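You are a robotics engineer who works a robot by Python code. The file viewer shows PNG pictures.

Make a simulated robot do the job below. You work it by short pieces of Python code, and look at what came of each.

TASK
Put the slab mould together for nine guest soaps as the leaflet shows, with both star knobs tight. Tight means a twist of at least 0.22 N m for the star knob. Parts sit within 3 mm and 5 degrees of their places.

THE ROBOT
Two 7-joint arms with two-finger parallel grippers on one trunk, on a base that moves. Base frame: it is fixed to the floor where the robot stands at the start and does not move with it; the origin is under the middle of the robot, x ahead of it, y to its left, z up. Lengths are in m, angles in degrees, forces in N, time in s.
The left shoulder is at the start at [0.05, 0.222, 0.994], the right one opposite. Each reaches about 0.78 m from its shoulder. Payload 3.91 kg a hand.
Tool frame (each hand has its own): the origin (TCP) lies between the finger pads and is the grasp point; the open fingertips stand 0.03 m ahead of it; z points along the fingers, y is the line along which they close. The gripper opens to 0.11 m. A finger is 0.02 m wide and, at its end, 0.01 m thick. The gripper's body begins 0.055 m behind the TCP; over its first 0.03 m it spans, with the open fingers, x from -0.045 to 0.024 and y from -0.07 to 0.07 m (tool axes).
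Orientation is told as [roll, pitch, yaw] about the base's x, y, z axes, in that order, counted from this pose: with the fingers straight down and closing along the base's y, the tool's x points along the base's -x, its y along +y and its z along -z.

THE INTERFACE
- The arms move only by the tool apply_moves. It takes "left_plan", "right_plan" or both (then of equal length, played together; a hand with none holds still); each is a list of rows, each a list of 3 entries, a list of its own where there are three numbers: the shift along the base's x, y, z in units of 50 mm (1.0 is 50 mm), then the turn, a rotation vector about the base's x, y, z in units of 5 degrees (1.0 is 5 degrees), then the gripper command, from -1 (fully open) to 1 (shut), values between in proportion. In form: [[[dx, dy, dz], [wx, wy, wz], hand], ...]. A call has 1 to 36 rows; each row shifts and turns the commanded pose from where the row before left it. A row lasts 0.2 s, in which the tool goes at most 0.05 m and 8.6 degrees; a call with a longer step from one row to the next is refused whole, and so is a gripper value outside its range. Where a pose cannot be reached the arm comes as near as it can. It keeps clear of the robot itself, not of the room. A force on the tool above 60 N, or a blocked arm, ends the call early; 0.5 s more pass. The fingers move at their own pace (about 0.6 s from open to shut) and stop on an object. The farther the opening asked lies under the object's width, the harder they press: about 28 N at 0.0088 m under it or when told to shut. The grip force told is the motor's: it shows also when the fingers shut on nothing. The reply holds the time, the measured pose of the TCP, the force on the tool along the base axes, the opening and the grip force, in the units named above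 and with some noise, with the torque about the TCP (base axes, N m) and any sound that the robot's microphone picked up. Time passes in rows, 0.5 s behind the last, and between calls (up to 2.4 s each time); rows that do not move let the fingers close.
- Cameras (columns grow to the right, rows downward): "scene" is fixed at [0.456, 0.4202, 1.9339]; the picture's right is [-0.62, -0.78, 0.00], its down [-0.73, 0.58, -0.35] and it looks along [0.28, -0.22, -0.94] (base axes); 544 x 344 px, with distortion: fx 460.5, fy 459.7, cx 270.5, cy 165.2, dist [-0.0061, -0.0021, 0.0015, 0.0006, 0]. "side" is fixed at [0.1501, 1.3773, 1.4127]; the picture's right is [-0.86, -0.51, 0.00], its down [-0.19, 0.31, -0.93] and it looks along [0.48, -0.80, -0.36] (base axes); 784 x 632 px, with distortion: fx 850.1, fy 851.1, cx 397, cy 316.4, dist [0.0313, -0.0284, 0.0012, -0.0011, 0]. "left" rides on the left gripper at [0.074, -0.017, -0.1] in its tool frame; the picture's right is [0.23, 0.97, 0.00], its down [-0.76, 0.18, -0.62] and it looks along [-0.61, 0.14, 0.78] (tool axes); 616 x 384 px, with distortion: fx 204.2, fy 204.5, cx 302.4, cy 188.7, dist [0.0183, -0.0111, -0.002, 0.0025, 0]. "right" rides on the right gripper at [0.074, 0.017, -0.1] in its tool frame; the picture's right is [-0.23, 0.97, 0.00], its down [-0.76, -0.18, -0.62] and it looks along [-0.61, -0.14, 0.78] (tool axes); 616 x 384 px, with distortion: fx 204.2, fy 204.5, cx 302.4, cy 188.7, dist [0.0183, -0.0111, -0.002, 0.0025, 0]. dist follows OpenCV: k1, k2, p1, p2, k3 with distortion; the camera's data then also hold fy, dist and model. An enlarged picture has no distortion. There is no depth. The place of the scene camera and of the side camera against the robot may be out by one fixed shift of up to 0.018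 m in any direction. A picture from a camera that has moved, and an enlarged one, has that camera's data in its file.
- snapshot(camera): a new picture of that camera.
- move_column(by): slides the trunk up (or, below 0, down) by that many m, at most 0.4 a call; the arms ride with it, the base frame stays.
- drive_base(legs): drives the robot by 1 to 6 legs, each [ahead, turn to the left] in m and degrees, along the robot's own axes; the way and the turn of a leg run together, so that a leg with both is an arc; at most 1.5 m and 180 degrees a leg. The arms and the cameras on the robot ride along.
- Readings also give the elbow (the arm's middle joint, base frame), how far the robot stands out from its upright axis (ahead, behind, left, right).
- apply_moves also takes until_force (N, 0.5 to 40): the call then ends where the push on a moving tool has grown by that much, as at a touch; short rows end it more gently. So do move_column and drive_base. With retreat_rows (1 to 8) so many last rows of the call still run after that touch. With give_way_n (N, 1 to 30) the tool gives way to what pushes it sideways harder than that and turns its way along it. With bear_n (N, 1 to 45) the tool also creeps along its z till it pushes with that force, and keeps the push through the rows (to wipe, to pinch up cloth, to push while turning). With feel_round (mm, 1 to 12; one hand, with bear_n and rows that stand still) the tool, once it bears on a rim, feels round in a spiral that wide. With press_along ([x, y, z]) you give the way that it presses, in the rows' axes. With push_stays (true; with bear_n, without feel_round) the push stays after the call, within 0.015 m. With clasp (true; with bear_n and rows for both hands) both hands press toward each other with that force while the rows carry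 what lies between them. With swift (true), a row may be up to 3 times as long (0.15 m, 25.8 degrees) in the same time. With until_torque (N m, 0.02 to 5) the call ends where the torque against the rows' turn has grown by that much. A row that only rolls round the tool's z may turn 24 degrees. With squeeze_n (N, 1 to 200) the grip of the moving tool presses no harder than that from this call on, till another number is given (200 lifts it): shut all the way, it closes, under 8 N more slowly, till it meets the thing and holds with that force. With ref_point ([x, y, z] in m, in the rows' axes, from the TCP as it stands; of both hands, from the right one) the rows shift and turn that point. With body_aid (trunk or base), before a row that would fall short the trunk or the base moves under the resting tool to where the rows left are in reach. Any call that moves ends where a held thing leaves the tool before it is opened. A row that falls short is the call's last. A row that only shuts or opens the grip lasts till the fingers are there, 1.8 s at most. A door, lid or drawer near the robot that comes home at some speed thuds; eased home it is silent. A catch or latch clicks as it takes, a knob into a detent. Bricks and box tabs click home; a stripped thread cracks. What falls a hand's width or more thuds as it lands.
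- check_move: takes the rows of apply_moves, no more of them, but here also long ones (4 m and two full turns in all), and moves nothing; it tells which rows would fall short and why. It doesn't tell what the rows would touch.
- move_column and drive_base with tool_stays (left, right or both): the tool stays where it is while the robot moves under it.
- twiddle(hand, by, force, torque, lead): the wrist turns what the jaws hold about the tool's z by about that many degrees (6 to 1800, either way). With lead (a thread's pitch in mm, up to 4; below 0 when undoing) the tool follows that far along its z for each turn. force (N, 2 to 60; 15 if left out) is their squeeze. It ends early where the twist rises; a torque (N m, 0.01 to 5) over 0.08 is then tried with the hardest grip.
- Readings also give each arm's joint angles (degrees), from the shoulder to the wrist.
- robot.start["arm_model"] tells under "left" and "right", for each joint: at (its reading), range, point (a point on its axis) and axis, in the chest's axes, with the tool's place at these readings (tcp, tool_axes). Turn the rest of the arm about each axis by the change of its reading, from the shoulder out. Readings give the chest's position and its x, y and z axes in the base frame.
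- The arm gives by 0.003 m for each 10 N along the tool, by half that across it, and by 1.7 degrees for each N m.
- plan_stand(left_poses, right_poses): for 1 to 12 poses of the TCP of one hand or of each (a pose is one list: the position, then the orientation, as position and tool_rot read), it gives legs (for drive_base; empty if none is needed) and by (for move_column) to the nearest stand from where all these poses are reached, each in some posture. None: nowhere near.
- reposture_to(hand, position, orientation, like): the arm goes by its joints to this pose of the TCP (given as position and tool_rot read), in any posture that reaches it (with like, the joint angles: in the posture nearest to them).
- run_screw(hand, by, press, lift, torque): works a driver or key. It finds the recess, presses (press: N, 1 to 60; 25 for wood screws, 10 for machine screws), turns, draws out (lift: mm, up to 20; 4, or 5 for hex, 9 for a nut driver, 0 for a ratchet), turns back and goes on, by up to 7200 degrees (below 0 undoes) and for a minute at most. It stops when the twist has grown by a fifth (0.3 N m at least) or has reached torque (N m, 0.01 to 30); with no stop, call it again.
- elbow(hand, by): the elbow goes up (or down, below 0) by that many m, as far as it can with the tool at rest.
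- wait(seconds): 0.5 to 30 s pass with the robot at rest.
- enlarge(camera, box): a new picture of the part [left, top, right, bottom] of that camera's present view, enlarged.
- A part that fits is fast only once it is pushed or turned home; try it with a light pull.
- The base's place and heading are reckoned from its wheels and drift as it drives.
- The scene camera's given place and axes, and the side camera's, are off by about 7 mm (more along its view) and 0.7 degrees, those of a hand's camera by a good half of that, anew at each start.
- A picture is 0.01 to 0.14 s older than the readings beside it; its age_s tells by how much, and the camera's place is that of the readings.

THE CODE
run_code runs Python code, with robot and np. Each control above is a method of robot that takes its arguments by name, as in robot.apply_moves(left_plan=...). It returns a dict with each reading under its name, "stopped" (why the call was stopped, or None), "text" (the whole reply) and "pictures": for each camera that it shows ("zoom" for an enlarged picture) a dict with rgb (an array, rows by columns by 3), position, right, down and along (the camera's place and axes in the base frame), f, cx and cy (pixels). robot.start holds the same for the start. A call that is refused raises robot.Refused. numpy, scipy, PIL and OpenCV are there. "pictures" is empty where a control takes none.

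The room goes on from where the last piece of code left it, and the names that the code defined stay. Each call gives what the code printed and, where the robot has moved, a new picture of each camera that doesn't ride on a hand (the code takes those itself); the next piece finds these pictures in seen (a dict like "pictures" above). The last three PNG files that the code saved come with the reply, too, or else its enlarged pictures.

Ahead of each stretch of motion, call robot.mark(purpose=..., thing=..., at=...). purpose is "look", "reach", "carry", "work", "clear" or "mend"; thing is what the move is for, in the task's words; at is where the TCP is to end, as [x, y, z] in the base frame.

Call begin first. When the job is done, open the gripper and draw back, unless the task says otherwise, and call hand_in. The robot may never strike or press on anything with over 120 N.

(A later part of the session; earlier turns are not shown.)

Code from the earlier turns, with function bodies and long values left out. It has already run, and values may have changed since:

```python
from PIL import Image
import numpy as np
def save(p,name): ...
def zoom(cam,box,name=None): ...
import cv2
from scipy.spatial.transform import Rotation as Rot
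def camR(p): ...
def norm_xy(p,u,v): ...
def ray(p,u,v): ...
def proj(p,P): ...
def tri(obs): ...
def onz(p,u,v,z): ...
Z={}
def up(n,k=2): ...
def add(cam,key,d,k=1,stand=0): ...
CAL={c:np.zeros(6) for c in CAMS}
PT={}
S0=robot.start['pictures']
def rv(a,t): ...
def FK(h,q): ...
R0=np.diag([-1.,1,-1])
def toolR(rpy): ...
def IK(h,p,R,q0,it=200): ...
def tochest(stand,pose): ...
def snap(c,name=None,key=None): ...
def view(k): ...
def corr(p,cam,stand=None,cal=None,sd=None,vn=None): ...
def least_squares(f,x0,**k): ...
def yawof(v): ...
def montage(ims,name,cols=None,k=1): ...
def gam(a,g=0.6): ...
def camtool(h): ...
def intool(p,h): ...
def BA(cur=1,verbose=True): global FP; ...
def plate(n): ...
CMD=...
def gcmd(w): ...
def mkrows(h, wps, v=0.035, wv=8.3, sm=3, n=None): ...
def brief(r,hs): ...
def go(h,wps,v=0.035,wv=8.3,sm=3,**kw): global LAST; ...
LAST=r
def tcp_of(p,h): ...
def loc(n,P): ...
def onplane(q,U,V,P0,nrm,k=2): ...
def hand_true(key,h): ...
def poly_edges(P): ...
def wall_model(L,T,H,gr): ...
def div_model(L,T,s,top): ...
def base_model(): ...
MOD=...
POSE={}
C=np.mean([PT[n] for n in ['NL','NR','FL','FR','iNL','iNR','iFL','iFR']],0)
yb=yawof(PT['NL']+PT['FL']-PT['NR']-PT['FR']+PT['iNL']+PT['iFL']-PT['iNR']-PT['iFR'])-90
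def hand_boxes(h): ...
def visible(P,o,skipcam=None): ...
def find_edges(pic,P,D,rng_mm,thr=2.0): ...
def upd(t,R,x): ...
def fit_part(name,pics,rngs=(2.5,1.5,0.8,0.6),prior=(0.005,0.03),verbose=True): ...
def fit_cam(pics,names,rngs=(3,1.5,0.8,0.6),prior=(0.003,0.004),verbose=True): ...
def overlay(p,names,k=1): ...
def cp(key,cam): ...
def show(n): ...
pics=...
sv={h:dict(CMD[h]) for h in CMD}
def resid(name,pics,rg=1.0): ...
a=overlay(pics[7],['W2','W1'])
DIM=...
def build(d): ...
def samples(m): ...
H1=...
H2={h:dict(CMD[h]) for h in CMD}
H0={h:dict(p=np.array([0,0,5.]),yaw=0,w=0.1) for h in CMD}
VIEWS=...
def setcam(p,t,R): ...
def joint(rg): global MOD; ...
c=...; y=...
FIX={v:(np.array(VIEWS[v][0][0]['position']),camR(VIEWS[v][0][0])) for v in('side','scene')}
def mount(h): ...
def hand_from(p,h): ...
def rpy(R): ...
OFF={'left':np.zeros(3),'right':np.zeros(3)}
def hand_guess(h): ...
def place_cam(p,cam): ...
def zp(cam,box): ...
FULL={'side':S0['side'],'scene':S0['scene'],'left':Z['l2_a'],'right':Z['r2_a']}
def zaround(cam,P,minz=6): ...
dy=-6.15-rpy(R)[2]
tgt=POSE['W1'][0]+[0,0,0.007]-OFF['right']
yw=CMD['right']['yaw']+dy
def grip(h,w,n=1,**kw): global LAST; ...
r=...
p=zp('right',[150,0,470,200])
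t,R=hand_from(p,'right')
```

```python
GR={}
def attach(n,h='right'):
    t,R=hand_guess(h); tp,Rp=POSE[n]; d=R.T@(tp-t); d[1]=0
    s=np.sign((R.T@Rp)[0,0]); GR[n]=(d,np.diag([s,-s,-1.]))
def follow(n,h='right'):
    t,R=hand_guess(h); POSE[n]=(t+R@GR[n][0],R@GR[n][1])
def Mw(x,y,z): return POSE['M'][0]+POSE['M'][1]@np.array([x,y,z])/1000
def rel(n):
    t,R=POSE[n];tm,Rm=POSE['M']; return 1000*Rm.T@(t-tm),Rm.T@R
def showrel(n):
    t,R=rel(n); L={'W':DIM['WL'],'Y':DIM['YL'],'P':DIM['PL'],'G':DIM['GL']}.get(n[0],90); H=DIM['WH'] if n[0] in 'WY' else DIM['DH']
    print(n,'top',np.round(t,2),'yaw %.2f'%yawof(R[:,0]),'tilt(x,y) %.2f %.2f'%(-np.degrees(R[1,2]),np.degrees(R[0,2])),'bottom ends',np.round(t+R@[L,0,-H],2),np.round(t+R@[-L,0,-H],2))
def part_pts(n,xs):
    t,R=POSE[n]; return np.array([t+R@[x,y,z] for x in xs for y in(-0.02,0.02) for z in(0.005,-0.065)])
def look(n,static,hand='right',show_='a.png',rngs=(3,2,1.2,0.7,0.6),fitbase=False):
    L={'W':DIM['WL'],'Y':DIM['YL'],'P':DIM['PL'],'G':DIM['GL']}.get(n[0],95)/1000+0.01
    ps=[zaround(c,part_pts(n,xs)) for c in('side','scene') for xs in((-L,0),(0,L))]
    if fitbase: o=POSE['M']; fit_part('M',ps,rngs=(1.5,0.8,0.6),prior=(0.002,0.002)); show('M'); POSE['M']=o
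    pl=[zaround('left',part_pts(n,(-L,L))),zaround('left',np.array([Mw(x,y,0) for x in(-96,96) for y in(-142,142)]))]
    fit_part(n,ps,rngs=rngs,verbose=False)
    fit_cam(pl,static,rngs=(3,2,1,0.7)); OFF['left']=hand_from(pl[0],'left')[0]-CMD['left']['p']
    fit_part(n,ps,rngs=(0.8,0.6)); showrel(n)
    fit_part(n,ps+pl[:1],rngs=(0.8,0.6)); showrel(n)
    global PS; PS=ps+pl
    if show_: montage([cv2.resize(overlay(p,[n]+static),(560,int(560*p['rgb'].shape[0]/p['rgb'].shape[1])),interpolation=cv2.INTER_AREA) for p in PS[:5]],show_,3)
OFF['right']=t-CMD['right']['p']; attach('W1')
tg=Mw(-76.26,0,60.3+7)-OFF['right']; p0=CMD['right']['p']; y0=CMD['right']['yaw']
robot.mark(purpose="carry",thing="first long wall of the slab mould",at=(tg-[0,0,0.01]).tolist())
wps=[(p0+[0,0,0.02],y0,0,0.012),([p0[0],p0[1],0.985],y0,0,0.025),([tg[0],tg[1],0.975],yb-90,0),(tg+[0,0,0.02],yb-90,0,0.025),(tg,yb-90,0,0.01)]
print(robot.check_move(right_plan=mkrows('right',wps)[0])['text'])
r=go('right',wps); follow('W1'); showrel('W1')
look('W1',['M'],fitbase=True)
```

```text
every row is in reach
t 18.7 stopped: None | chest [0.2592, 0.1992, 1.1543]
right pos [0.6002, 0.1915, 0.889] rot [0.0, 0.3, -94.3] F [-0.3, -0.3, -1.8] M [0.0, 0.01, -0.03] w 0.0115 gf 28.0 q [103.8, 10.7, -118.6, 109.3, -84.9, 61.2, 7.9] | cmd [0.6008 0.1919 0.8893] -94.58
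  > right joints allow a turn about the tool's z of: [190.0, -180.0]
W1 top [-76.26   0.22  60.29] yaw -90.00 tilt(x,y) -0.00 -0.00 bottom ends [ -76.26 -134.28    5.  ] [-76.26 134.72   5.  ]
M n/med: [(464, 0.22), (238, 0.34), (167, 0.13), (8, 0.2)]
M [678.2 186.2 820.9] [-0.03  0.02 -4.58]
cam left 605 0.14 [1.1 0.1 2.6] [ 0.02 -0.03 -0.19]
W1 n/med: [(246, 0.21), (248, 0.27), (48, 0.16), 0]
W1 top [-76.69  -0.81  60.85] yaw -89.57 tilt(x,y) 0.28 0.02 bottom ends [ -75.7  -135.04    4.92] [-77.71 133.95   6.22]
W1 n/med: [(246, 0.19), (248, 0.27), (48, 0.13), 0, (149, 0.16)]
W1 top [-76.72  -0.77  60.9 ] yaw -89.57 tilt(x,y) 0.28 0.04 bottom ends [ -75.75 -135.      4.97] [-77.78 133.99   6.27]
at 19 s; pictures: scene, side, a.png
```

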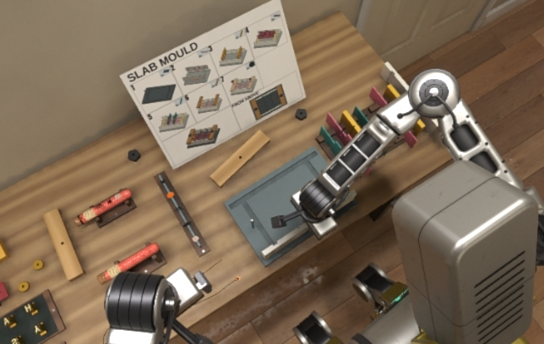

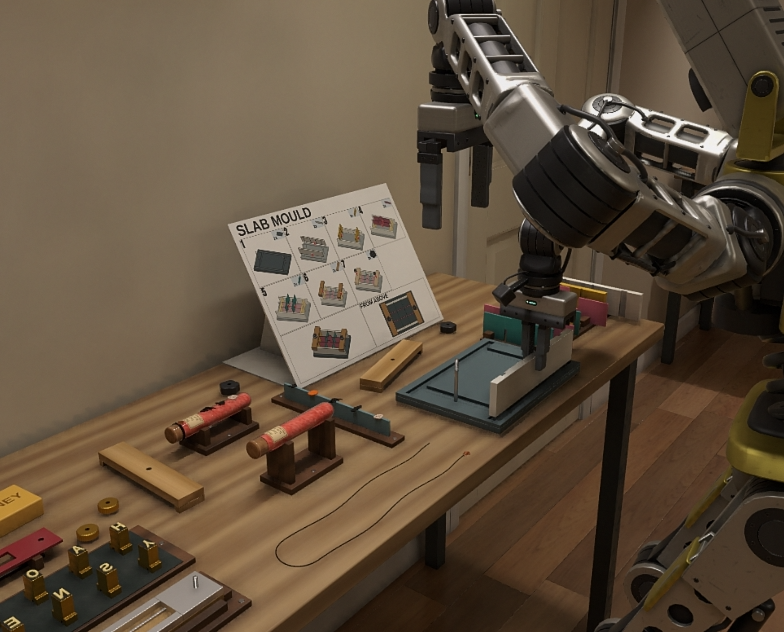

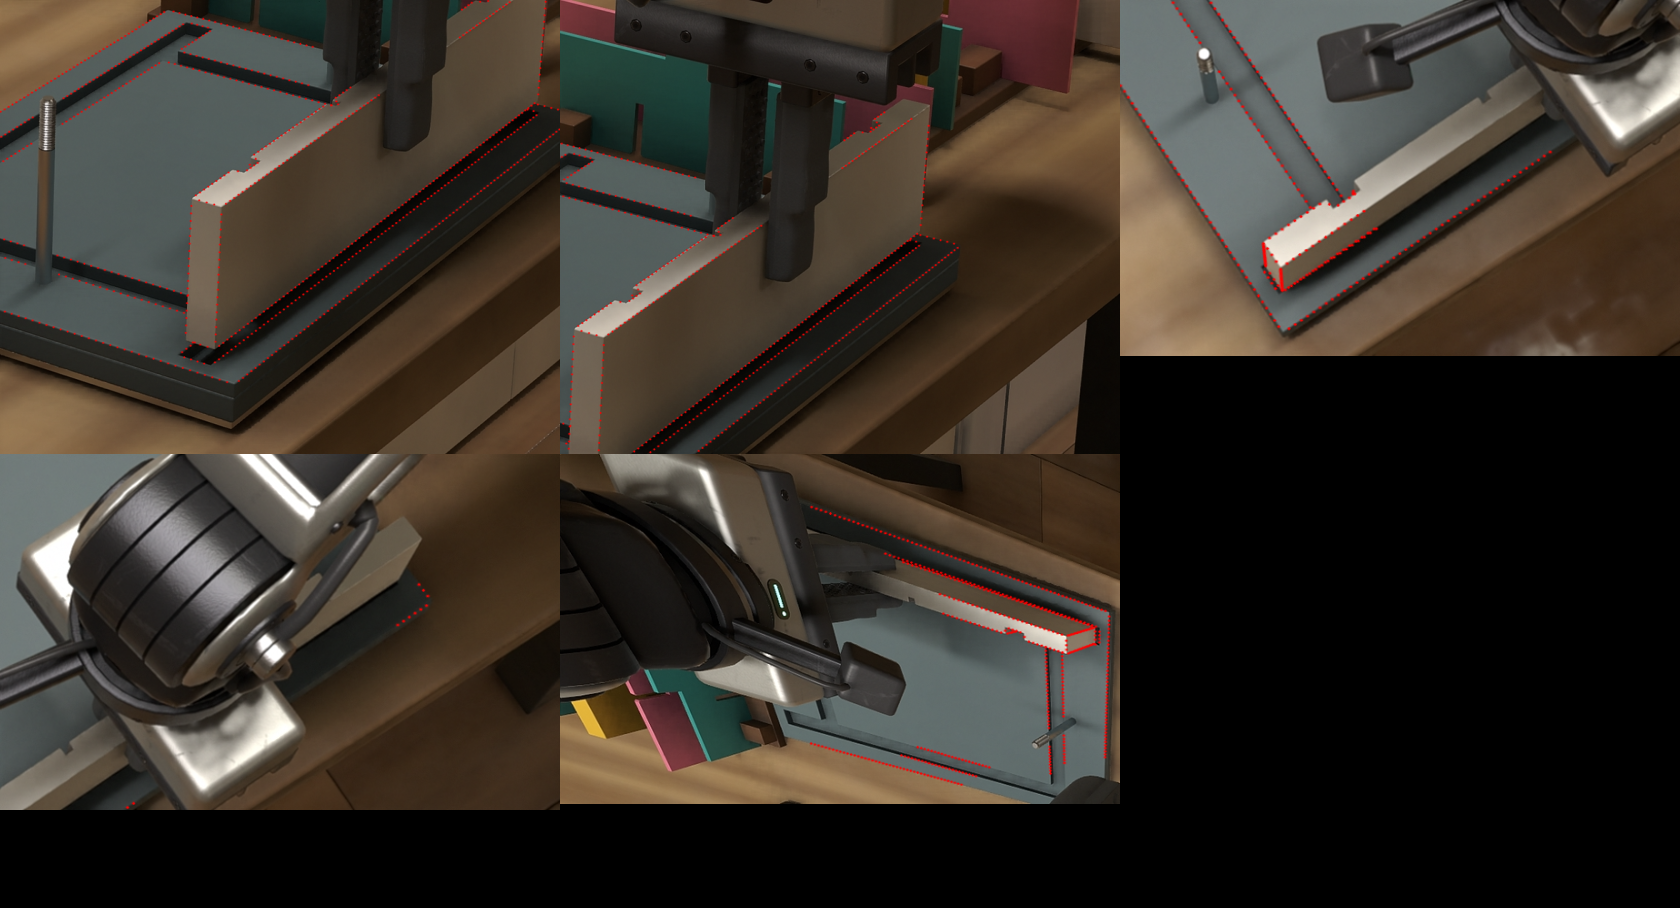

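```python
def hand_boxes(h):
    w=max(CMD[h].get('held',CMD[h]['w']),0)/2; m=0.002
    B=[((-0.048,-0.072,-0.105),(0.027,0.072,-0.054)),((-0.04,-0.04,-0.225),(0.04,0.04,-0.1))]
    for s in(1,-1):
        for t,z0,z1,xx in [(0.010,0.0,0.03+m,0.010+m),(0.015,-0.06,0.006,0.012+m)]:
            y=sorted([s*(w-0.001),s*(w+t+m)]); B.append(((-xx,y[0],z0),(xx,y[1],z1)))
    return np.array(B)
def visible(P,o,skipcam=None):
    vis=np.ones(len(P),bool)
    L=[(MOD[n[0]]['B'],*POSE[n],0.0002) for n in POSE]+[(hand_boxes(h),*hand_guess(h),0) for h in CMD]
    for h in CMD:
        s=0.018 if h=='right' else -0.018
        if h!=skipcam: L.append((np.array([((0.055,s-0.02,-0.13),(0.102,s+0.02,-0.088)),((0.0,s-0.018,-0.15),(0.07,s+0.008,-0.11))]),*hand_guess(h),0))
    for B,t,R,e in L:
        a=(P-t)@R; d=(o-t)@R-a; d[np.abs(d)<1e-9]=1e-9
        for lo,hi in B:
            t1=(lo+e-a)/d;t2=(hi-e-a)/d; tn=np.minimum(t1,t2).max(1); tf=np.maximum(t1,t2).min(1)
            vis&=~((tn<tf)&(tf>0)&(tn<0.98))
    return vis
TILT={'left':np.zeros(3),'right':np.zeros(3)}
def go(h,wps,v=0.035,wv=8.3,sm=3,untilt=None,**kw):
    global LAST
    rows,end=mkrows(h,wps,v,wv,sm)
    if untilt is not None:
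        yw=CMD[h]['yaw']+5*sum(r_[1][2] for r_ in rows[:untilt]); w=-np.degrees(rv([0,0,1],np.radians(yw))@TILT[h])/5
        rows[untilt][1][0]+=float(w[0]); rows[untilt][1][1]+=float(w[1]); TILT[h]=np.zeros(3)
    if 'held' in CMD[h] and end['w']==0: end['held']=CMD[h]['held']
    r=robot.apply_moves(**{h+'_plan':rows},**kw); CMD[h]=end; LAST=r
    if r['stopped']: CMD[h]['p']=np.array(r[h+'_position'])
    brief(r,[h]); return r
def nudge(n,xyz,yaw,h='right',rows=2,tilt=True,**kw):
    # bring part n to top-centre xyz (mm, mould frame) with that yaw, upright
    global LAST
    t,R=POSE[n]; Rt=POSE['M'][1]@rv([0,0,1],np.radians(yaw)); w=Rot.from_matrix(Rt@R.T).as_rotvec()
    if not tilt: w[:2]=0
    dR=Rot.from_rotvec(w).as_matrix(); tcp=hand_guess(h)[0]; b=np.array([0,0,-0.045 if n[0] in 'WYPG' else 0])
    d=(Mw(*xyz)+Rt@b)-(tcp+dR@(t+R@b-tcp)); print('shift',np.round(d*1000,2),'turn',np.round(np.degrees(w),2))
    assert np.linalg.norm(d[:2])<0.008 and np.abs(w).max()<0.06
    r=robot.apply_moves(**{h+'_plan':[[(d/0.05/rows).tolist(),(np.degrees(w)/5/rows).tolist(),gcmd(CMD[h]['w'])]]*rows},**kw); LAST=r
    if r['stopped']: d[2]=r[h+'_position'][2]-CMD[h]['p'][2]
    POSE[n]=(tcp+d+dR@(t-tcp),dR@R); CMD[h]['p']=CMD[h]['p']+d; CMD[h]['yaw']+=np.degrees(w[2]); TILT[h]+=rv([0,0,1],np.radians(CMD[h]['yaw'])).T@[w[0],w[1],0]
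    brief(r,[h]); return r
def look(n,static,hand='right',show_=None,rngs=(3,2,1.2,0.7,0.6),held=True):
    L={'W':DIM['WL'],'Y':DIM['YL'],'P':DIM['PL'],'G':DIM['GL']}.get(n[0],95)/1000+0.01
    ps=[zaround(c,part_pts(n,xs)) for c in('side','scene') for xs in((-L,0),(0,L))]
    pl=[zaround('left',part_pts(n,(-L,L))),zaround('left',np.array([Mw(x,y,0) for x in(-96,96) for y in(-142,142)]))]
    pr=[zp('right',[0,0,340,212]),zp('right',[276,0,616,212])]
    fit_part(n,ps,rngs=rngs,verbose=False)
    fit_cam(pl,static,rngs=(3,2,1,0.7)); OFF['left']=hand_from(pl[0],'left')[0]-CMD['left']['p']
    fit_part(n,ps+pl[:1],rngs=(0.8,0.6)); showrel(n)
    if held:
        t,R=POSE[n]; Rh=R@GR[n][1].T; th=t-Rh@GR[n][0]; pc,Rc=mount('right')
        for p in pr: setcam(p,th+Rh@pc,Rh@Rc)
    fit_cam(pr,static,rngs=(2,1.2,0.7,0.5)); th,Rh=hand_from(pr[0],'right'); OFF['right']=th-CMD['right']['p']; print('hand off',np.round(OFF['right']*1000,1),np.round(rpy(Rh),2))
    fit_part(n,ps+pl[:1]+pr,rngs=(0.8,0.5)); showrel(n)
    global PS; PS=ps+pl[:1]+pr
    if show_: montage([cv2.resize(overlay(p,[n]+static),(520,int(520*p['rgb'].shape[0]/p['rgb'].shape[1])),interpolation=cv2.INTER_AREA)[-340:] for p in [PS[i] for i in(0,2,3,4,5,6)]],show_,3)
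    else: Image.new('RGB',(8,8)).save('a.png')
r=nudge('W1',(-76.26,0,56.8),-90)
look('W1',['M','G1','P1'],show_='a.png',rngs=(1.5,0.8,0.6))
```

```text
shift [ 0.53  0.76 -4.11] turn [-0.28 -0.02 -0.43]
t 19.4 stopped: None | chest [0.2592, 0.1993, 1.1543]
right pos [0.6001, 0.1919, 0.8838] rot [0.1, 0.2, -94.8] F [-0.4, -0.4, -1.0] M [-0.01, -0.01, 0.0] w 0.0115 gf 28.0 q [103.4, 10.5, -118.9, 109.1, -85.3, 60.9, 8.5] | cmd [0.6014 0.1927 0.8852] -95.01
  > right joints allow a turn about the tool's z of: [190.0, -180.0]
cam left 960 0.11 [-0.9 -1.3  0.3] [ 0.17 -0.09 -0.12]
W1 n/med: [(252, 0.14), (250, 0.13), (122, 0.13), (75, 0.27), (179, 0.25)]
W1 top [-76.75  -0.9   57.39] yaw -90.08 tilt(x,y) 0.29 0.03 bottom ends [ -76.97 -135.12    1.43] [-76.59 133.88   2.77]
cam right 202 0.13 [ 0.9 -0.2  0.7] [-0.19  0.28 -0.08]
hand off [ 0.3 -1.8  1.2] [ -0.3    0.07 -94.75]
W1 n/med: [(257, 0.14), (261, 0.13), (126, 0.11), (77, 0.2), (183, 0.23), (114, 0.31), (79, 0.39)]
W1 top [-76.74  -0.93  57.4 ] yaw -90.08 tilt(x,y) 0.28 0.07 bottom ends [ -77.   -135.16    1.45] [-76.61 133.84   2.77]
at 19 s; pictures: scene, side, a.png
```

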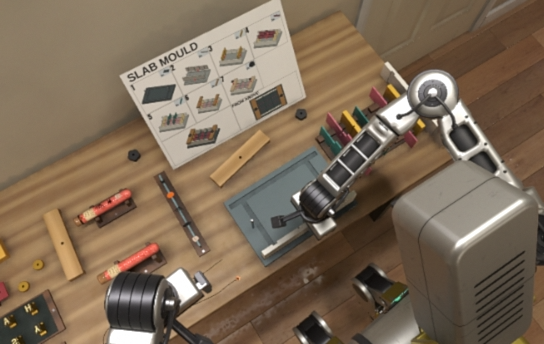

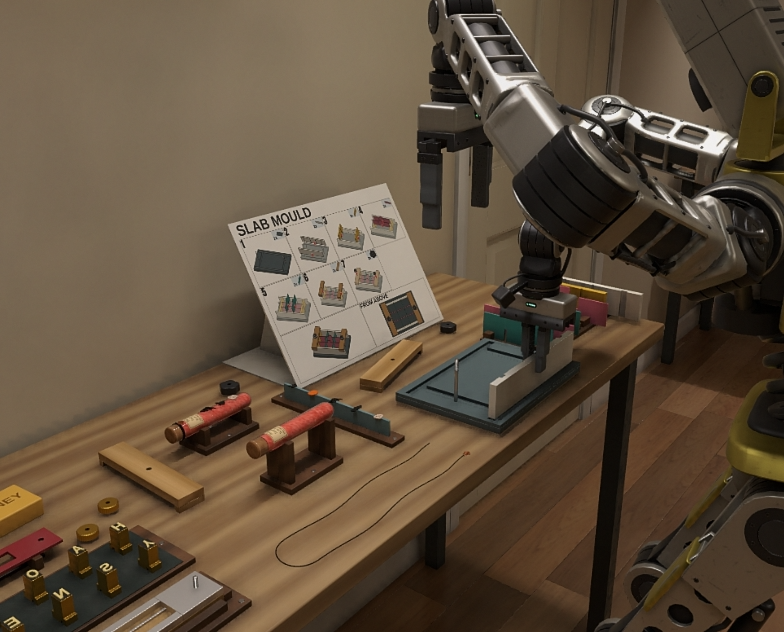

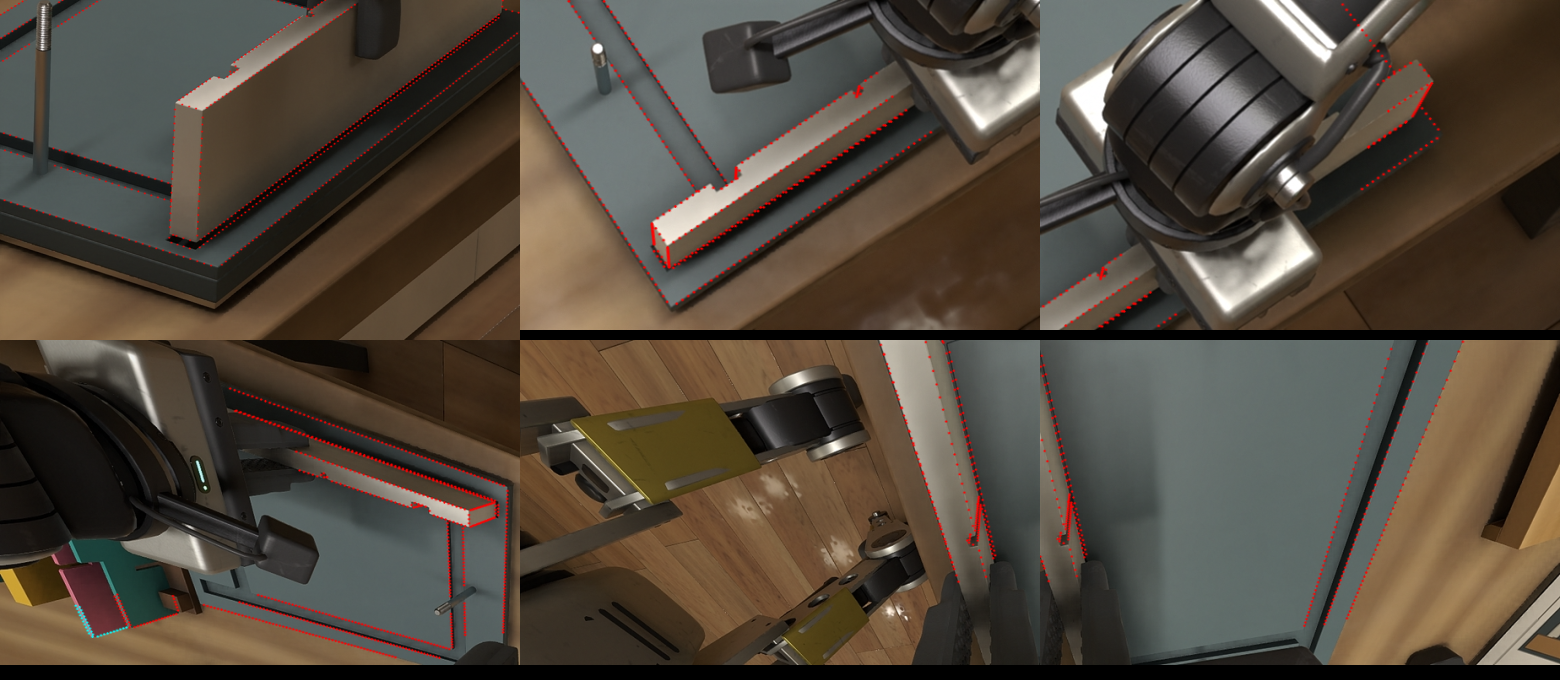

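```python
r=nudge('W1',(-76.26,0,56.6),-90,rows=1)
look('W1',['M','G1','P1'],rngs=(1.5,0.8,0.6))
```

```text
shift [ 0.55  0.93 -0.79] turn [-0.29 -0.04  0.08]
t 19.9 stopped: None | chest [0.2592, 0.1995, 1.1543]
right pos [0.6013, 0.1941, 0.8834] rot [0.2, -0.6, -94.8] F [0.8, 0.5, -2.0] M [0.02, -0.02, 0.01] w 0.0115 gf 28.0 q [103.3, 9.7, -118.9, 108.4, -85.1, 61.5, 8.5] | cmd [0.6019 0.1936 0.8844] -94.93
  > right joints allow a turn about the tool's z of: [190.0, -180.0]
cam left 932 0.1 [ 0.3  0.2 -0. ] [ 0.16 -0.05 -0.13]
W1 n/med: [(255, 0.13), (251, 0.14), (125, 0.17), (75, 0.31), (183, 0.18)]
W1 top [-76.04   0.49  56.85] yaw -90.08 tilt(x,y) -0.48 -0.12 bottom ends [ -76.11 -134.46    2.68] [-75.74 134.53   0.44]
cam right 286 0.15 [ 0.9 -0.2 -0.4] [-0.19  0.1  -0.07]
hand off [ 1.  -1.3  0.3] [  0.04  -0.67 -94.72]
W1 n/med: [(256, 0.12), (251, 0.14), (125, 0.36), (79, 0.41), (178, 0.29), (101, 0.69), (70, 0.37)]
W1 top [-75.88   0.13  56.62] yaw -90.08 tilt(x,y) -0.47 -0.19 bottom ends [ -75.87 -134.81    2.43] [-75.51 134.18   0.24]
at 20 s; pictures: scene, side, a.png
```

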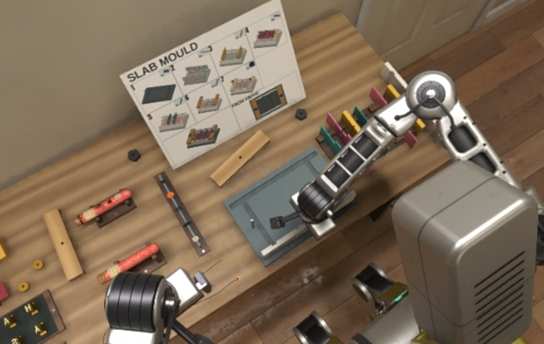

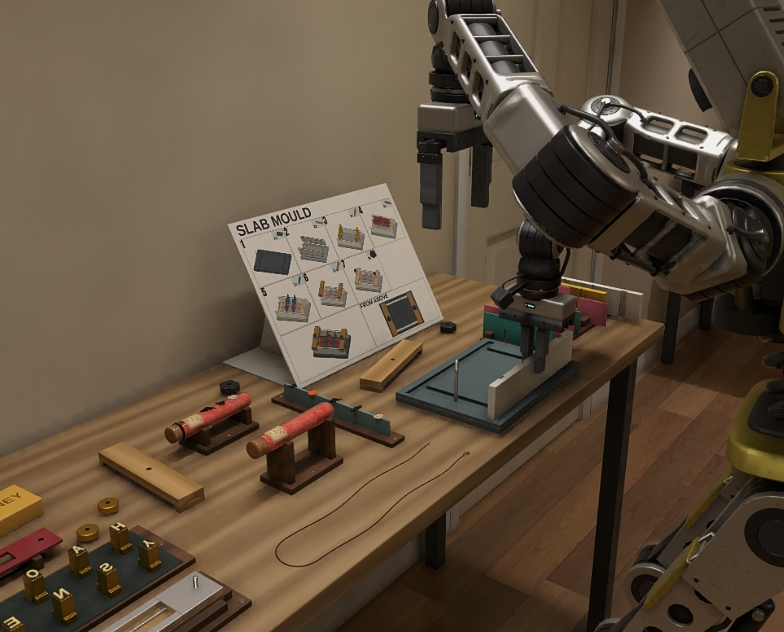

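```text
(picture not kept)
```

```python
def look(n,static,show_=None,rngs=(3,2,1.2,0.7,0.6),right=False):
    L={'W':DIM['WL'],'Y':DIM['YL'],'P':DIM['PL'],'G':DIM['GL']}.get(n[0],95)/1000+0.01
    ps=[zaround(c,part_pts(n,xs)) for c in('side','scene') for xs in((-L,0),(0,L))]
    pl=[zaround('left',part_pts(n,(-L,L))),zaround('left',np.array([Mw(x,y,0) for x in(-96,96) for y in(-142,142)]))]
    pr=[zp('right',[0,0,340,212]),zp('right',[276,0,616,212])]
    fit_part(n,ps,rngs=rngs,verbose=False)
    fit_cam(pl,static,rngs=(3,2,1,0.7),verbose=False); OFF['left']=hand_from(pl[0],'left')[0]-CMD['left']['p']
    fit_part(n,ps+pl[:1],rngs=(0.8,0.6)); showrel(n)
    if n in GR:
        t,R=POSE[n]; Rh=R@GR[n][1].T; th=t-Rh@GR[n][0]; pc,Rc=mount('right'); OFF['right']=th-CMD['right']['p']; print('off',np.round(1000*OFF['right'],1))
        for p in pr: setcam(p,th+Rh@pc,Rh@Rc)
        if right:
            fit_cam(pr,static,rngs=(2,1.2,0.7,0.5)); fit_part(n,ps+pl[:1]+pr,rngs=(0.8,0.5)); showrel(n)
    global PS; PS=ps+pl[:1]+pr
    if show_: montage([cv2.resize(overlay(p,[n]+static),(520,int(520*p['rgb'].shape[0]/p['rgb'].shape[1])),interpolation=cv2.INTER_AREA)[-340:] for p in [PS[i] for i in(0,2,3,4,5,6)]],show_,3)
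    else: Image.new('RGB',(8,8)).save('a.png')
def down(n,dz,f=5,h='right',step=0.004,dxy=(0,0),w=(0,0,0)):
    global LAST
    k=max(1,int(np.ceil(dz/step))); d=np.array([dxy[0],dxy[1],-dz])
    r=robot.apply_moves(**{h+'_plan':[[(d/0.05/k).tolist(),(np.array(w)/5/k).tolist(),gcmd(CMD[h]['w'])]]*k},until_force=f); LAST=r
    if r['stopped']: d[2]=r[h+'_position'][2]-CMD[h]['p'][2]
    CMD[h]['p']=CMD[h]['p']+d; TILT[h]+=rv([0,0,1],np.radians(CMD[h]['yaw'])).T@np.radians([w[0],w[1],0])
    if n: POSE[n]=(POSE[n][0]+d,POSE[n][1])
    brief(r,[h]); return r
r=down('W1',0.0075,step=0.002)
look('W1',['M','G1','P1'])
```

```text
t 21.0 stopped: None | chest [0.259, 0.1991, 1.1544]
right pos [0.6018, 0.1932, 0.8767] rot [0.2, 0.0, -94.8] F [-0.8, -1.7, 1.4] M [0.26, 0.05, 0.07] w 0.0116 gf 27.6 q [102.4, 9.7, -119.5, 108.2, -86.1, 60.6, 8.7] | cmd [0.6019 0.1936 0.8769] -94.93
  > right joints allow a turn about the tool's z of: [180.0, -180.0]
W1 n/med: [(158, 0.22), (168, 0.25), (85, 0.19), (60, 0.17), (123, 0.34)]
W1 top [-75.91   0.09  49.78] yaw -89.96 tilt(x,y) 0.15 -0.21 bottom ends [ -75.62 -134.26   -5.86] [-75.79 134.74  -5.16]
off [ 0.4 -1.3  0.8]
at 21 s; pictures: scene, side, a.png
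```

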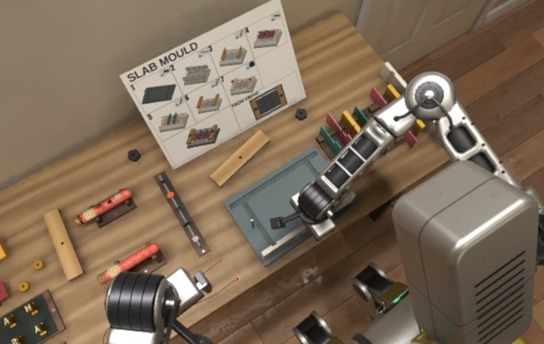

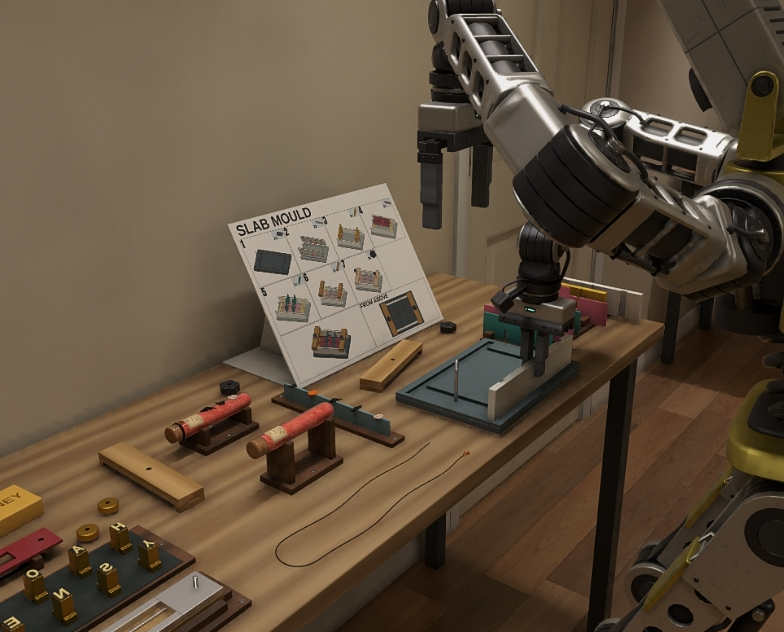

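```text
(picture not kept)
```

```python
RACK=['W2','Y1','Y2','P1','P2','G1','G2']
def release(n,w=0.026,thing=''):
    robot.mark(purpose="clear",thing=thing,at=CMD['right']['p'].tolist())
    r=grip('right',w); GR.pop(n,None); return r
def hand_fix(static,show_=None):
    pr=[zp('right',[0,0,340,212]),zp('right',[276,0,616,212])]
    fit_cam(pr,static,rngs=(3,2,1.2,0.7,0.5)); t,R=hand_from(pr[0],'right'); OFF['right']=t-CMD['right']['p']; print('hand',t,np.round(rpy(R),2),'off',np.round(1000*OFF['right'],1))
    if show_: montage([overlay(p,static) for p in pr],show_)
    return t,R,pr
def reach_rack(n,yaw,thing,dz,w=0.026,zt=0.95):
    t=POSE[n][0]+[0,0,dz]; p0=CMD['right']['p']; y0=CMD['right']['yaw']; OFF['right']=np.zeros(3)
    robot.mark(purpose="reach",thing=thing,at=t.tolist())
    zh=t[2]+0.034
    wps=[(p0+[0,0,0.03],y0,CMD['right']['w'],0.02),([p0[0],p0[1],zt],y0,CMD['right']['w'],0.03),([t[0],t[1],zt],yaw,w),([t[0],t[1],zh],yaw,w,0.02)]
    c=robot.check_move(right_plan=mkrows('right',wps)[0])['text']; print(c); assert 'every row' in c
    return go('right',wps,untilt=3)
def take(n,dz,w=0.026,lat=-0.0003):
    t,R,pr=hand_fix(RACK,'b.png')
    yw=yawof(POSE[n][1][:,0]); dy=(yw-rpy(R)[2]+90)%180-90
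    tg=POSE[n][0]+[0,0,dz]-OFF['right']+lat*POSE[n][1][:,1]
    assert np.linalg.norm((tg-CMD['right']['p'])[:2])<0.005 and abs(dy)<1.5
    y1=CMD['right']['yaw']+dy
    r=go('right',[(tg+[0,0,0.024],y1,w,0.012),(tg,y1,w,0.015)],sm=2)
    assert not r['stopped'] and np.linalg.norm(r['right_contact_force'])<3
    r=grip('right',0); RACK.remove(n)
    if RACK: hand_fix(RACK)
    attach(n); print(GR[n][0]); return r
release('W1',thing="first long wall of the slab mould")
reach_rack('W2',-186.15,"second long wall of the slab mould",0.007)
look('W1',['M','G1','P1'])
t,R,pr=hand_fix(RACK,'b.png')
```

```text
t 21.6 stopped: None | chest [0.2591, 0.1993, 1.1543]
right pos [0.6014, 0.1923, 0.8763] rot [-0.1, -0.4, -94.8] F [-0.1, -0.7, 0.3] M [0.01, 0.01, 0.02] w 0.0263 gf 0.0 q [102.2, 9.5, -119.5, 107.7, -85.7, 60.9, 8.3] | cmd [0.6019 0.1936 0.8769] -94.93
  > right joints allow a turn about the tool's z of: [180.0, -180.0]
every row is in reach
t 26.2 stopped: None | chest [0.2591, 0.1993, 1.1545]
right pos [0.684, -0.253, 0.9032] rot [0.0, 0.2, 173.8] F [0.0, 0.6, -0.3] M [0.02, -0.01, 0.0] w 0.0263 gf 0.1 q [107.5, 72.1, -123.8, 89.4, -84.3, 72.8, 20.7] | cmd [ 0.6841 -0.2514  0.9043] -186.15
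  > right joints allow a turn about the tool's z of: [150.0, -190.0]
W1 n/med: [(204, 0.16), (235, 0.11), (128, 0.1), (156, 0.19), (246, 0.2)]
W1 top [-75.84   0.23  49.86] yaw -89.97 tilt(x,y) 0.08 -0.02 bottom ends [ -75.76 -134.19   -5.62] [-75.89 134.81  -5.23]
cam right 1040 0.18 [ 0.4 -0.3 -0.8] [-0.03  0.06  0.07]
hand [ 0.6844 -0.2518  0.9036] [  0.03  -0.05 173.92] off [ 0.3 -0.5 -0.8]
at 26 s; pictures: scene, side, a.png, b.png
```

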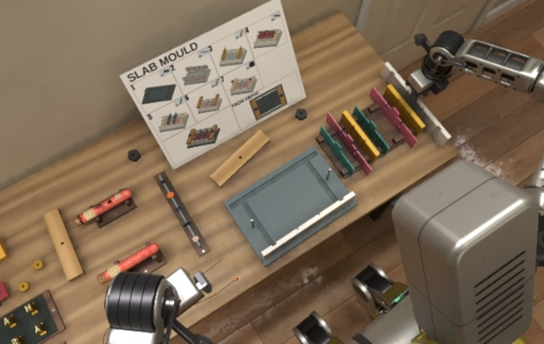

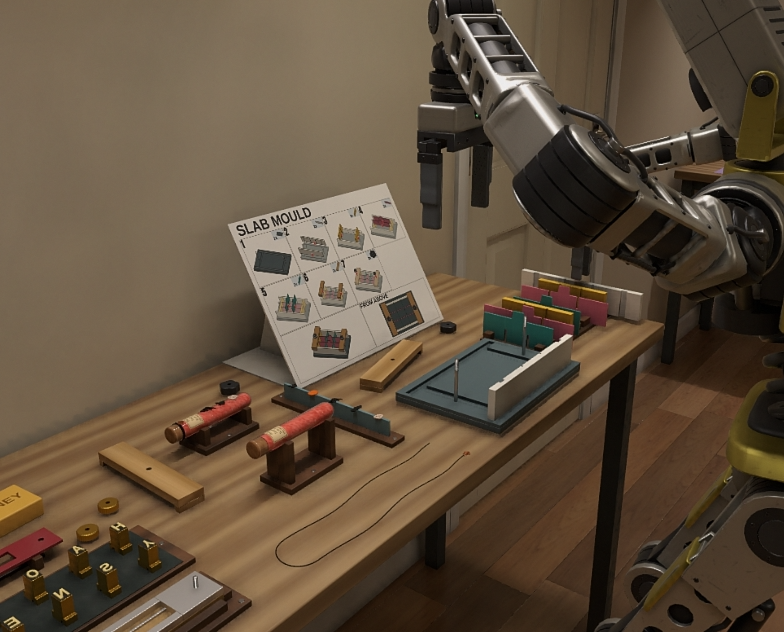

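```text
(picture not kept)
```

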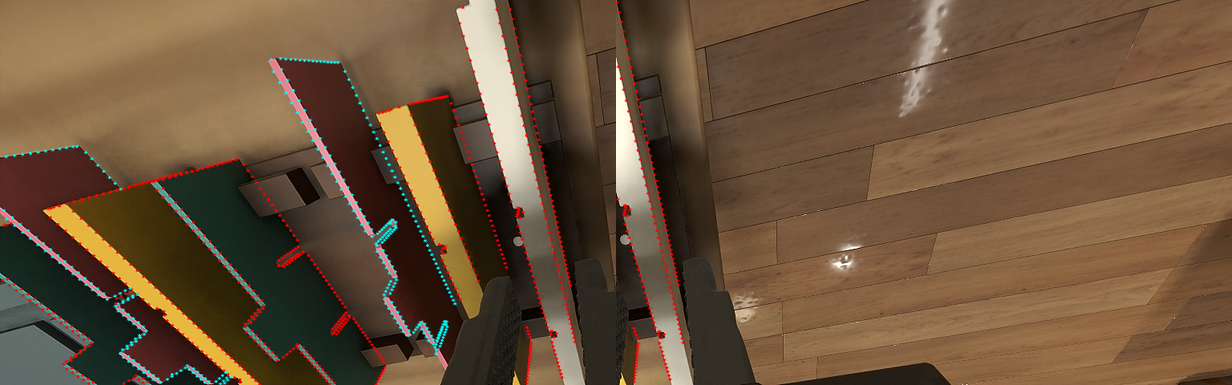

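```python
def carry(n,xyz,pyaw,hyaw,thing,zfinal,zt=0.98,off=(0.0004,-0.0006,0.0003)):
    # part top-centre to xyz (mm, mould frame)
    R=toolR([0,0,hyaw]); OFF['right']=np.array(off); tg=Mw(*xyz)-R@GR[n][0]-OFF['right']; p0=CMD['right']['p']; y0=CMD['right']['yaw']
    assert abs((yawof((R@GR[n][1])[:,0])-yb-pyaw+180)%360-180)<1
    robot.mark(purpose="carry",thing=thing,at=(tg-[0,0,(xyz[2]-zfinal)/1000]).tolist())
    wps=[(p0+[0,0,0.02],y0,0,0.012),([p0[0],p0[1],zt],y0,0,0.028),([tg[0],tg[1],max(zt-0.005,tg[2]+0.03)],hyaw,0),(tg+[0,0,0.012],hyaw,0,0.025),(tg,hyaw,0,0.008)]
    rows=mkrows('right',wps)[0]; c=robot.check_move(right_plan=rows)['text']; print(len(rows),c); assert 'every row' in c
    r=go('right',wps); follow(n); return r
take('W2',0.007,lat=0)
carry('W2',(76.26,0,58.5),90,yb-90-0.15,"second long wall of the slab mould",50)
look('W2',['M','W1','G1','P1'],show_='a.png')
```

```text
cam right 1046 0.18 [ 0.1  0.1 -0.1] [-0.03  0.06  0.07]
hand [ 0.6844 -0.2518  0.9036] [  0.03  -0.05 173.92] off [ 0.3 -0.5 -0.8]
t 27.5 stopped: None | chest [0.2591, 0.1993, 1.1545]
right pos [0.6825, -0.2528, 0.8707] rot [0.0, 0.2, 173.8] F [-0.1, -0.4, 0.1] M [-0.02, -0.03, -0.02] w 0.0263 gf 0.1 q [102.5, 70.5, -124.5, 87.6, -84.5, 67.4, 20.5] | cmd [ 0.6838 -0.2509  0.8711] -186.22
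  > right joints allow a turn about the tool's z of: [150.0, -190.0]
t 28.0 stopped: None | chest [0.2591, 0.1993, 1.1545]
right pos [0.6825, -0.2528, 0.8706] rot [0.0, 0.2, 173.8] F [0.2, -0.2, 0.0] M [-0.02, -0.02, 0.01] w 0.0111 gf 28.1 q [102.4, 70.5, -124.5, 87.6, -84.6, 67.4, 20.5] | cmd [ 0.6838 -0.2509  0.8711] -186.22
  > right joints allow a turn about the tool's z of: [150.0, -190.0]
cam right 475 0.2 [ 0.7 -0.2 -0.5] [0.02 0.02 0.14]
hand [ 0.6847 -0.2517  0.8698] [ -0.02  -0.02 173.91] off [ 0.9 -0.8 -1.3]
[-0.0006  0.      0.0065]
24 every row is in reach
t 33.3 stopped: None | chest [0.2587, 0.1987, 1.1552]
right pos [0.754, 0.1813, 0.8845] rot [-0.2, 0.1, -94.8] F [-0.3, -0.5, -1.7] M [-0.01, 0.03, 0.0] w 0.0111 gf 27.7 q [91.9, 8.6, -109.2, 71.4, -81.7, 72.8, -24.4] | cmd [0.7537 0.1815 0.8857] -94.73
  > right joints allow a turn about the tool's z of: [200.0, -140.0]
W2 n/med: [(366, 0.14), (367, 0.15), (168, 0.31), (217, 0.16), (152, 0.2)]
W2 top [76.81  0.05 58.61] yaw 89.95 tilt(x,y) -0.07 0.19 bottom ends [ 76.75 134.49   3.16] [  76.5  -134.51    3.49]
off [ 1.  -0.6  0.4]
at 33 s; pictures: scene, side, b.png, a.png
```

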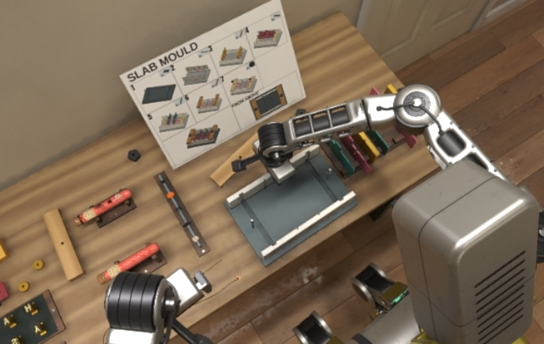

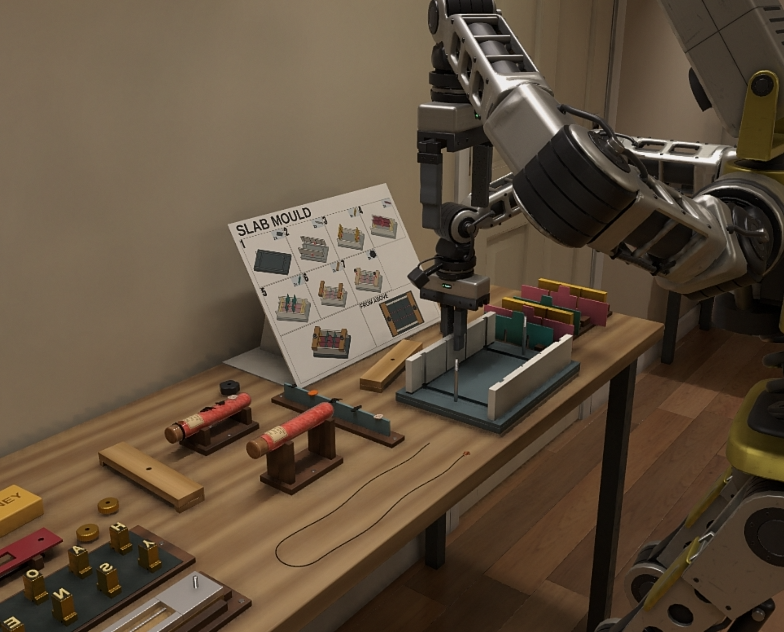

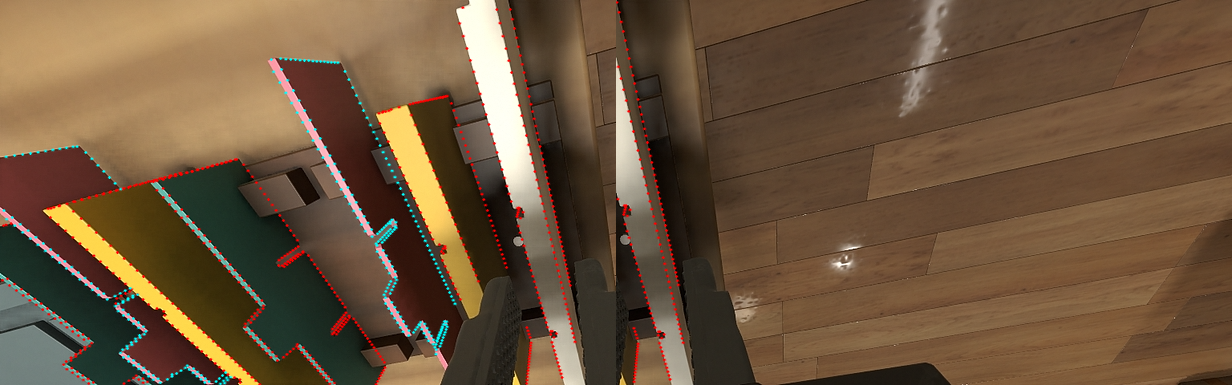

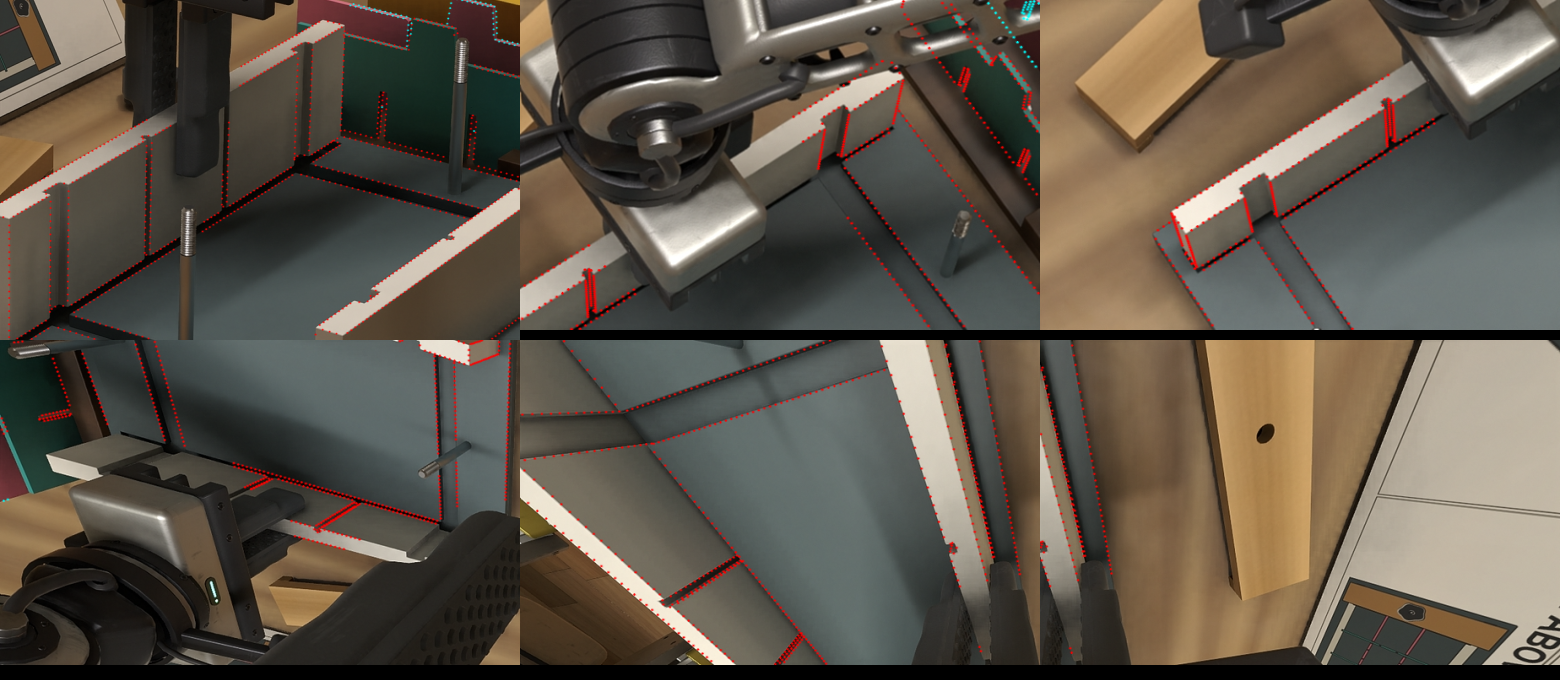

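```python
r=down('W2',0.010,step=0.0025,dxy=(-0.0003,0))
look('W2',['M','W1','G1','P1'])
```

```text
t 34.4 stopped: None | chest [0.2585, 0.1988, 1.1553]
right pos [0.7536, 0.1803, 0.8761] rot [0.0, 0.1, -94.7] F [1.4, -0.2, 2.1] M [0.09, -0.05, 0.0] w 0.0112 gf 27.6 q [91.0, 8.4, -109.6, 71.2, -82.4, 71.9, -24.3] | cmd [0.7534 0.1815 0.8757] -94.73
  > right joints allow a turn about the tool's z of: [200.0, -140.0]
W2 n/med: [(274, 0.19), (270, 0.18), (136, 0.13), (174, 0.16), (99, 0.1)]
W2 top [76.26  0.11 49.74] yaw 89.98 tilt(x,y) 0.05 0.03 bottom ends [ 76.28 134.66  -5.43] [  76.2  -134.34   -5.68]
off [ 0.7 -0.5  1.5]
at 34 s; pictures: scene, side, a.png
```

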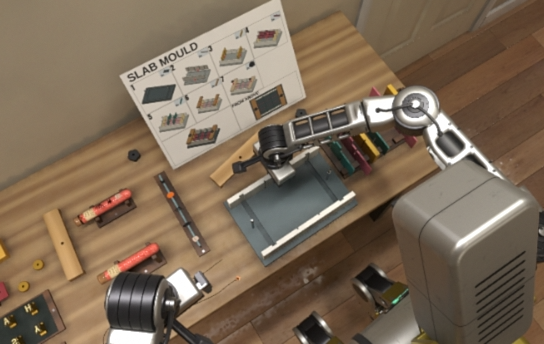

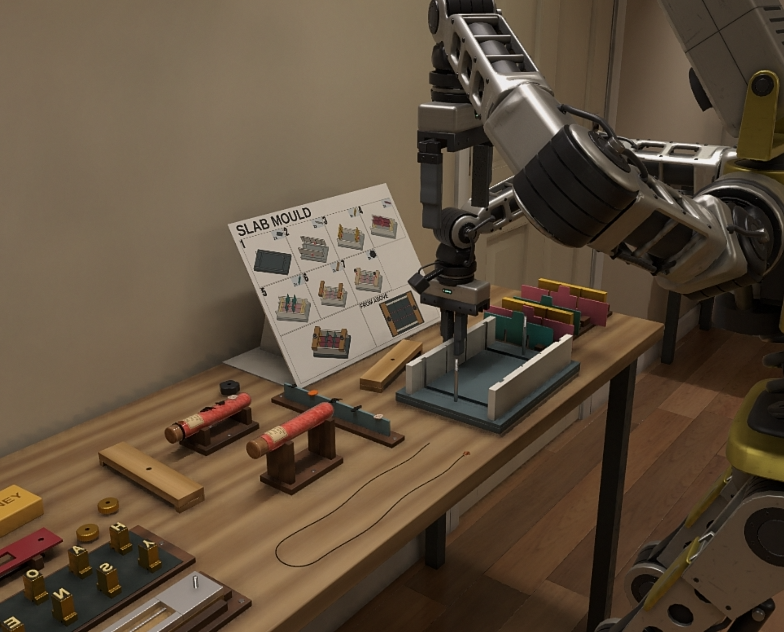

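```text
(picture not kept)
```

```python
def fetch(n,yaw,thing,dz,dx=0,w=0.026,zt=0.95,off=(0.0005,-0.0003,-0.001),zl=-0.012):
    tp,Rp=POSE[n]; t=tp+[0,0,dz]+Rp[:,0]*dx; t[:2]+=(Rp[:,2]*zl)[:2]; p0=CMD['right']['p']; y0=CMD['right']['yaw']; OFF['right']=np.array(off); t=t-OFF['right']
    robot.mark(purpose="reach",thing=thing,at=t.tolist())
    w0=CMD['right']['w']
    wps=[(p0+[0,0,0.03],y0,w0,0.018),([p0[0],p0[1],zt],y0,w0,0.03),([t[0],t[1],zt],yaw,w),(t+[0,0,0.035],yaw,w,0.022),(t,yaw,w,0.012)]
    c=robot.check_move(right_plan=mkrows('right',wps)[0])['text']; assert 'every row' in c,c
    r=go('right',wps,untilt=3 if np.abs(TILT['right']).max()>0 else None)
    assert not r['stopped'] and np.linalg.norm(r['right_contact_force'])<3
    th,R,pr=hand_fix(RACK+['M']); e=Rp.T@(th-tp); print('grip place',np.round(e*1000,1)); assert abs(e[1])<0.0025
    r=grip('right',0); RACK.remove(n); attach(n); return r
release('W2',thing="second long wall of the slab mould")
fetch('Y2',-186.15,"left end wall of the slab mould",0.007,0.022)
look('W2',['M','W1','G1','P1'],rngs=(1.5,0.8))
carry('Y2',(0.2,98.9,108.2),180,yb,"left end wall of the slab mould",50)
look('Y2',['M','W1','W2'],show_='a.png',right=True)
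```

```text
t 35.1 stopped: None | chest [0.2586, 0.1988, 1.1552]
right pos [0.7535, 0.1803, 0.876] rot [-0.2, 0.1, -94.7] F [0.7, -0.7, 0.1] M [0.01, 0.03, -0.03] w 0.0267 gf 0.2 q [91.0, 8.4, -109.6, 71.1, -82.3, 71.9, -24.4] | cmd [0.7534 0.1815 0.8757] -94.73
  > right joints allow a turn about the tool's z of: [200.0, -140.0]
t 39.9 stopped: None | chest [0.2576, 0.1988, 1.1538]
right pos [0.7111, -0.2168, 0.8698] rot [0.0, -0.2, 174.0] F [-0.7, -0.9, -0.3] M [-0.02, -0.03, 0.01] w 0.0267 gf 0.1 q [98.7, 64.0, -120.2, 85.3, -84.0, 68.1, 24.8] | cmd [ 0.7095 -0.2168  0.8714] -186.15
  > right joints allow a turn about the tool's z of: [150.0, -190.0]
cam right 603 0.21 [2.2 1.  0.1] [-0.05  0.26  0.17]
hand [ 0.7116 -0.2165  0.8707] [  0.08  -0.25 174.02] off [ 2.2  0.4 -0.6]
grip place [23.6  0.6  7.4]
t 40.4 stopped: None | chest [0.2575, 0.1988, 1.1538]
right pos [0.7111, -0.2172, 0.8697] rot [0.1, -0.2, 174.0] F [-0.8, -0.9, -0.5] M [-0.08, 0.03, -0.02] w 0.0116 gf 27.8 q [98.7, 64.0, -120.2, 85.2, -84.0, 68.1, 24.8] | cmd [ 0.7095 -0.2168  0.8714] -186.15
  > right joints allow a turn about the tool's z of: [150.0, -190.0]
W2 n/med: [(347, 0.14), (339, 0.13), (261, 0.17), (263, 0.16), (283, 0.18)]
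W2 top [76.1   0.04 49.78] yaw 90.06 tilt(x,y) 0.08 -0.11 bottom ends [ 76.07 134.62  -5.33] [  76.34 -134.38   -5.7 ]
32 every row is in reach
t 47.1 stopped: None | chest [0.2565, 0.1989, 1.1536]
right pos [0.663, 0.2879, 0.9362] rot [0.3, 0.0, -4.7] F [0.7, 0.0, -1.0] M [-0.01, 0.04, 0.04] w 0.0116 gf 27.9 q [95.2, -2.8, -101.7, 80.5, -82.8, 78.9, -93.7] | cmd [0.6622 0.2874 0.9362] -4.58
  > right joints allow a turn about the tool's z of: [270.0, -70.0]
Y2 n/med: [(163, 0.15), (163, 0.18), 0, (4, 0.17), (38, 0.42)]
Y2 top [ -0.64 102.25 109.65] yaw 179.86 tilt(x,y) 0.12 0.16 bottom ends [-74.95 102.56  54.56] [ 73.36 102.18  54.15]
off [-0.1  2.9  1.8]
cam right 498 0.35 [ 2.7  3.  -1.9] [-0.58  0.14 -0.06]
Y2 n/med: [(161, 0.15), (158, 0.18), 0, 0, (36, 0.41), (8, 0.31), (3, 0.12)]
Y2 top [ -0.71 102.37 109.7 ] yaw 179.84 tilt(x,y) 0.13 0.17 bottom ends [-75.03 102.69  54.63] [ 73.28 102.29  54.2 ]
at 47 s; pictures: scene, side, a.png
```

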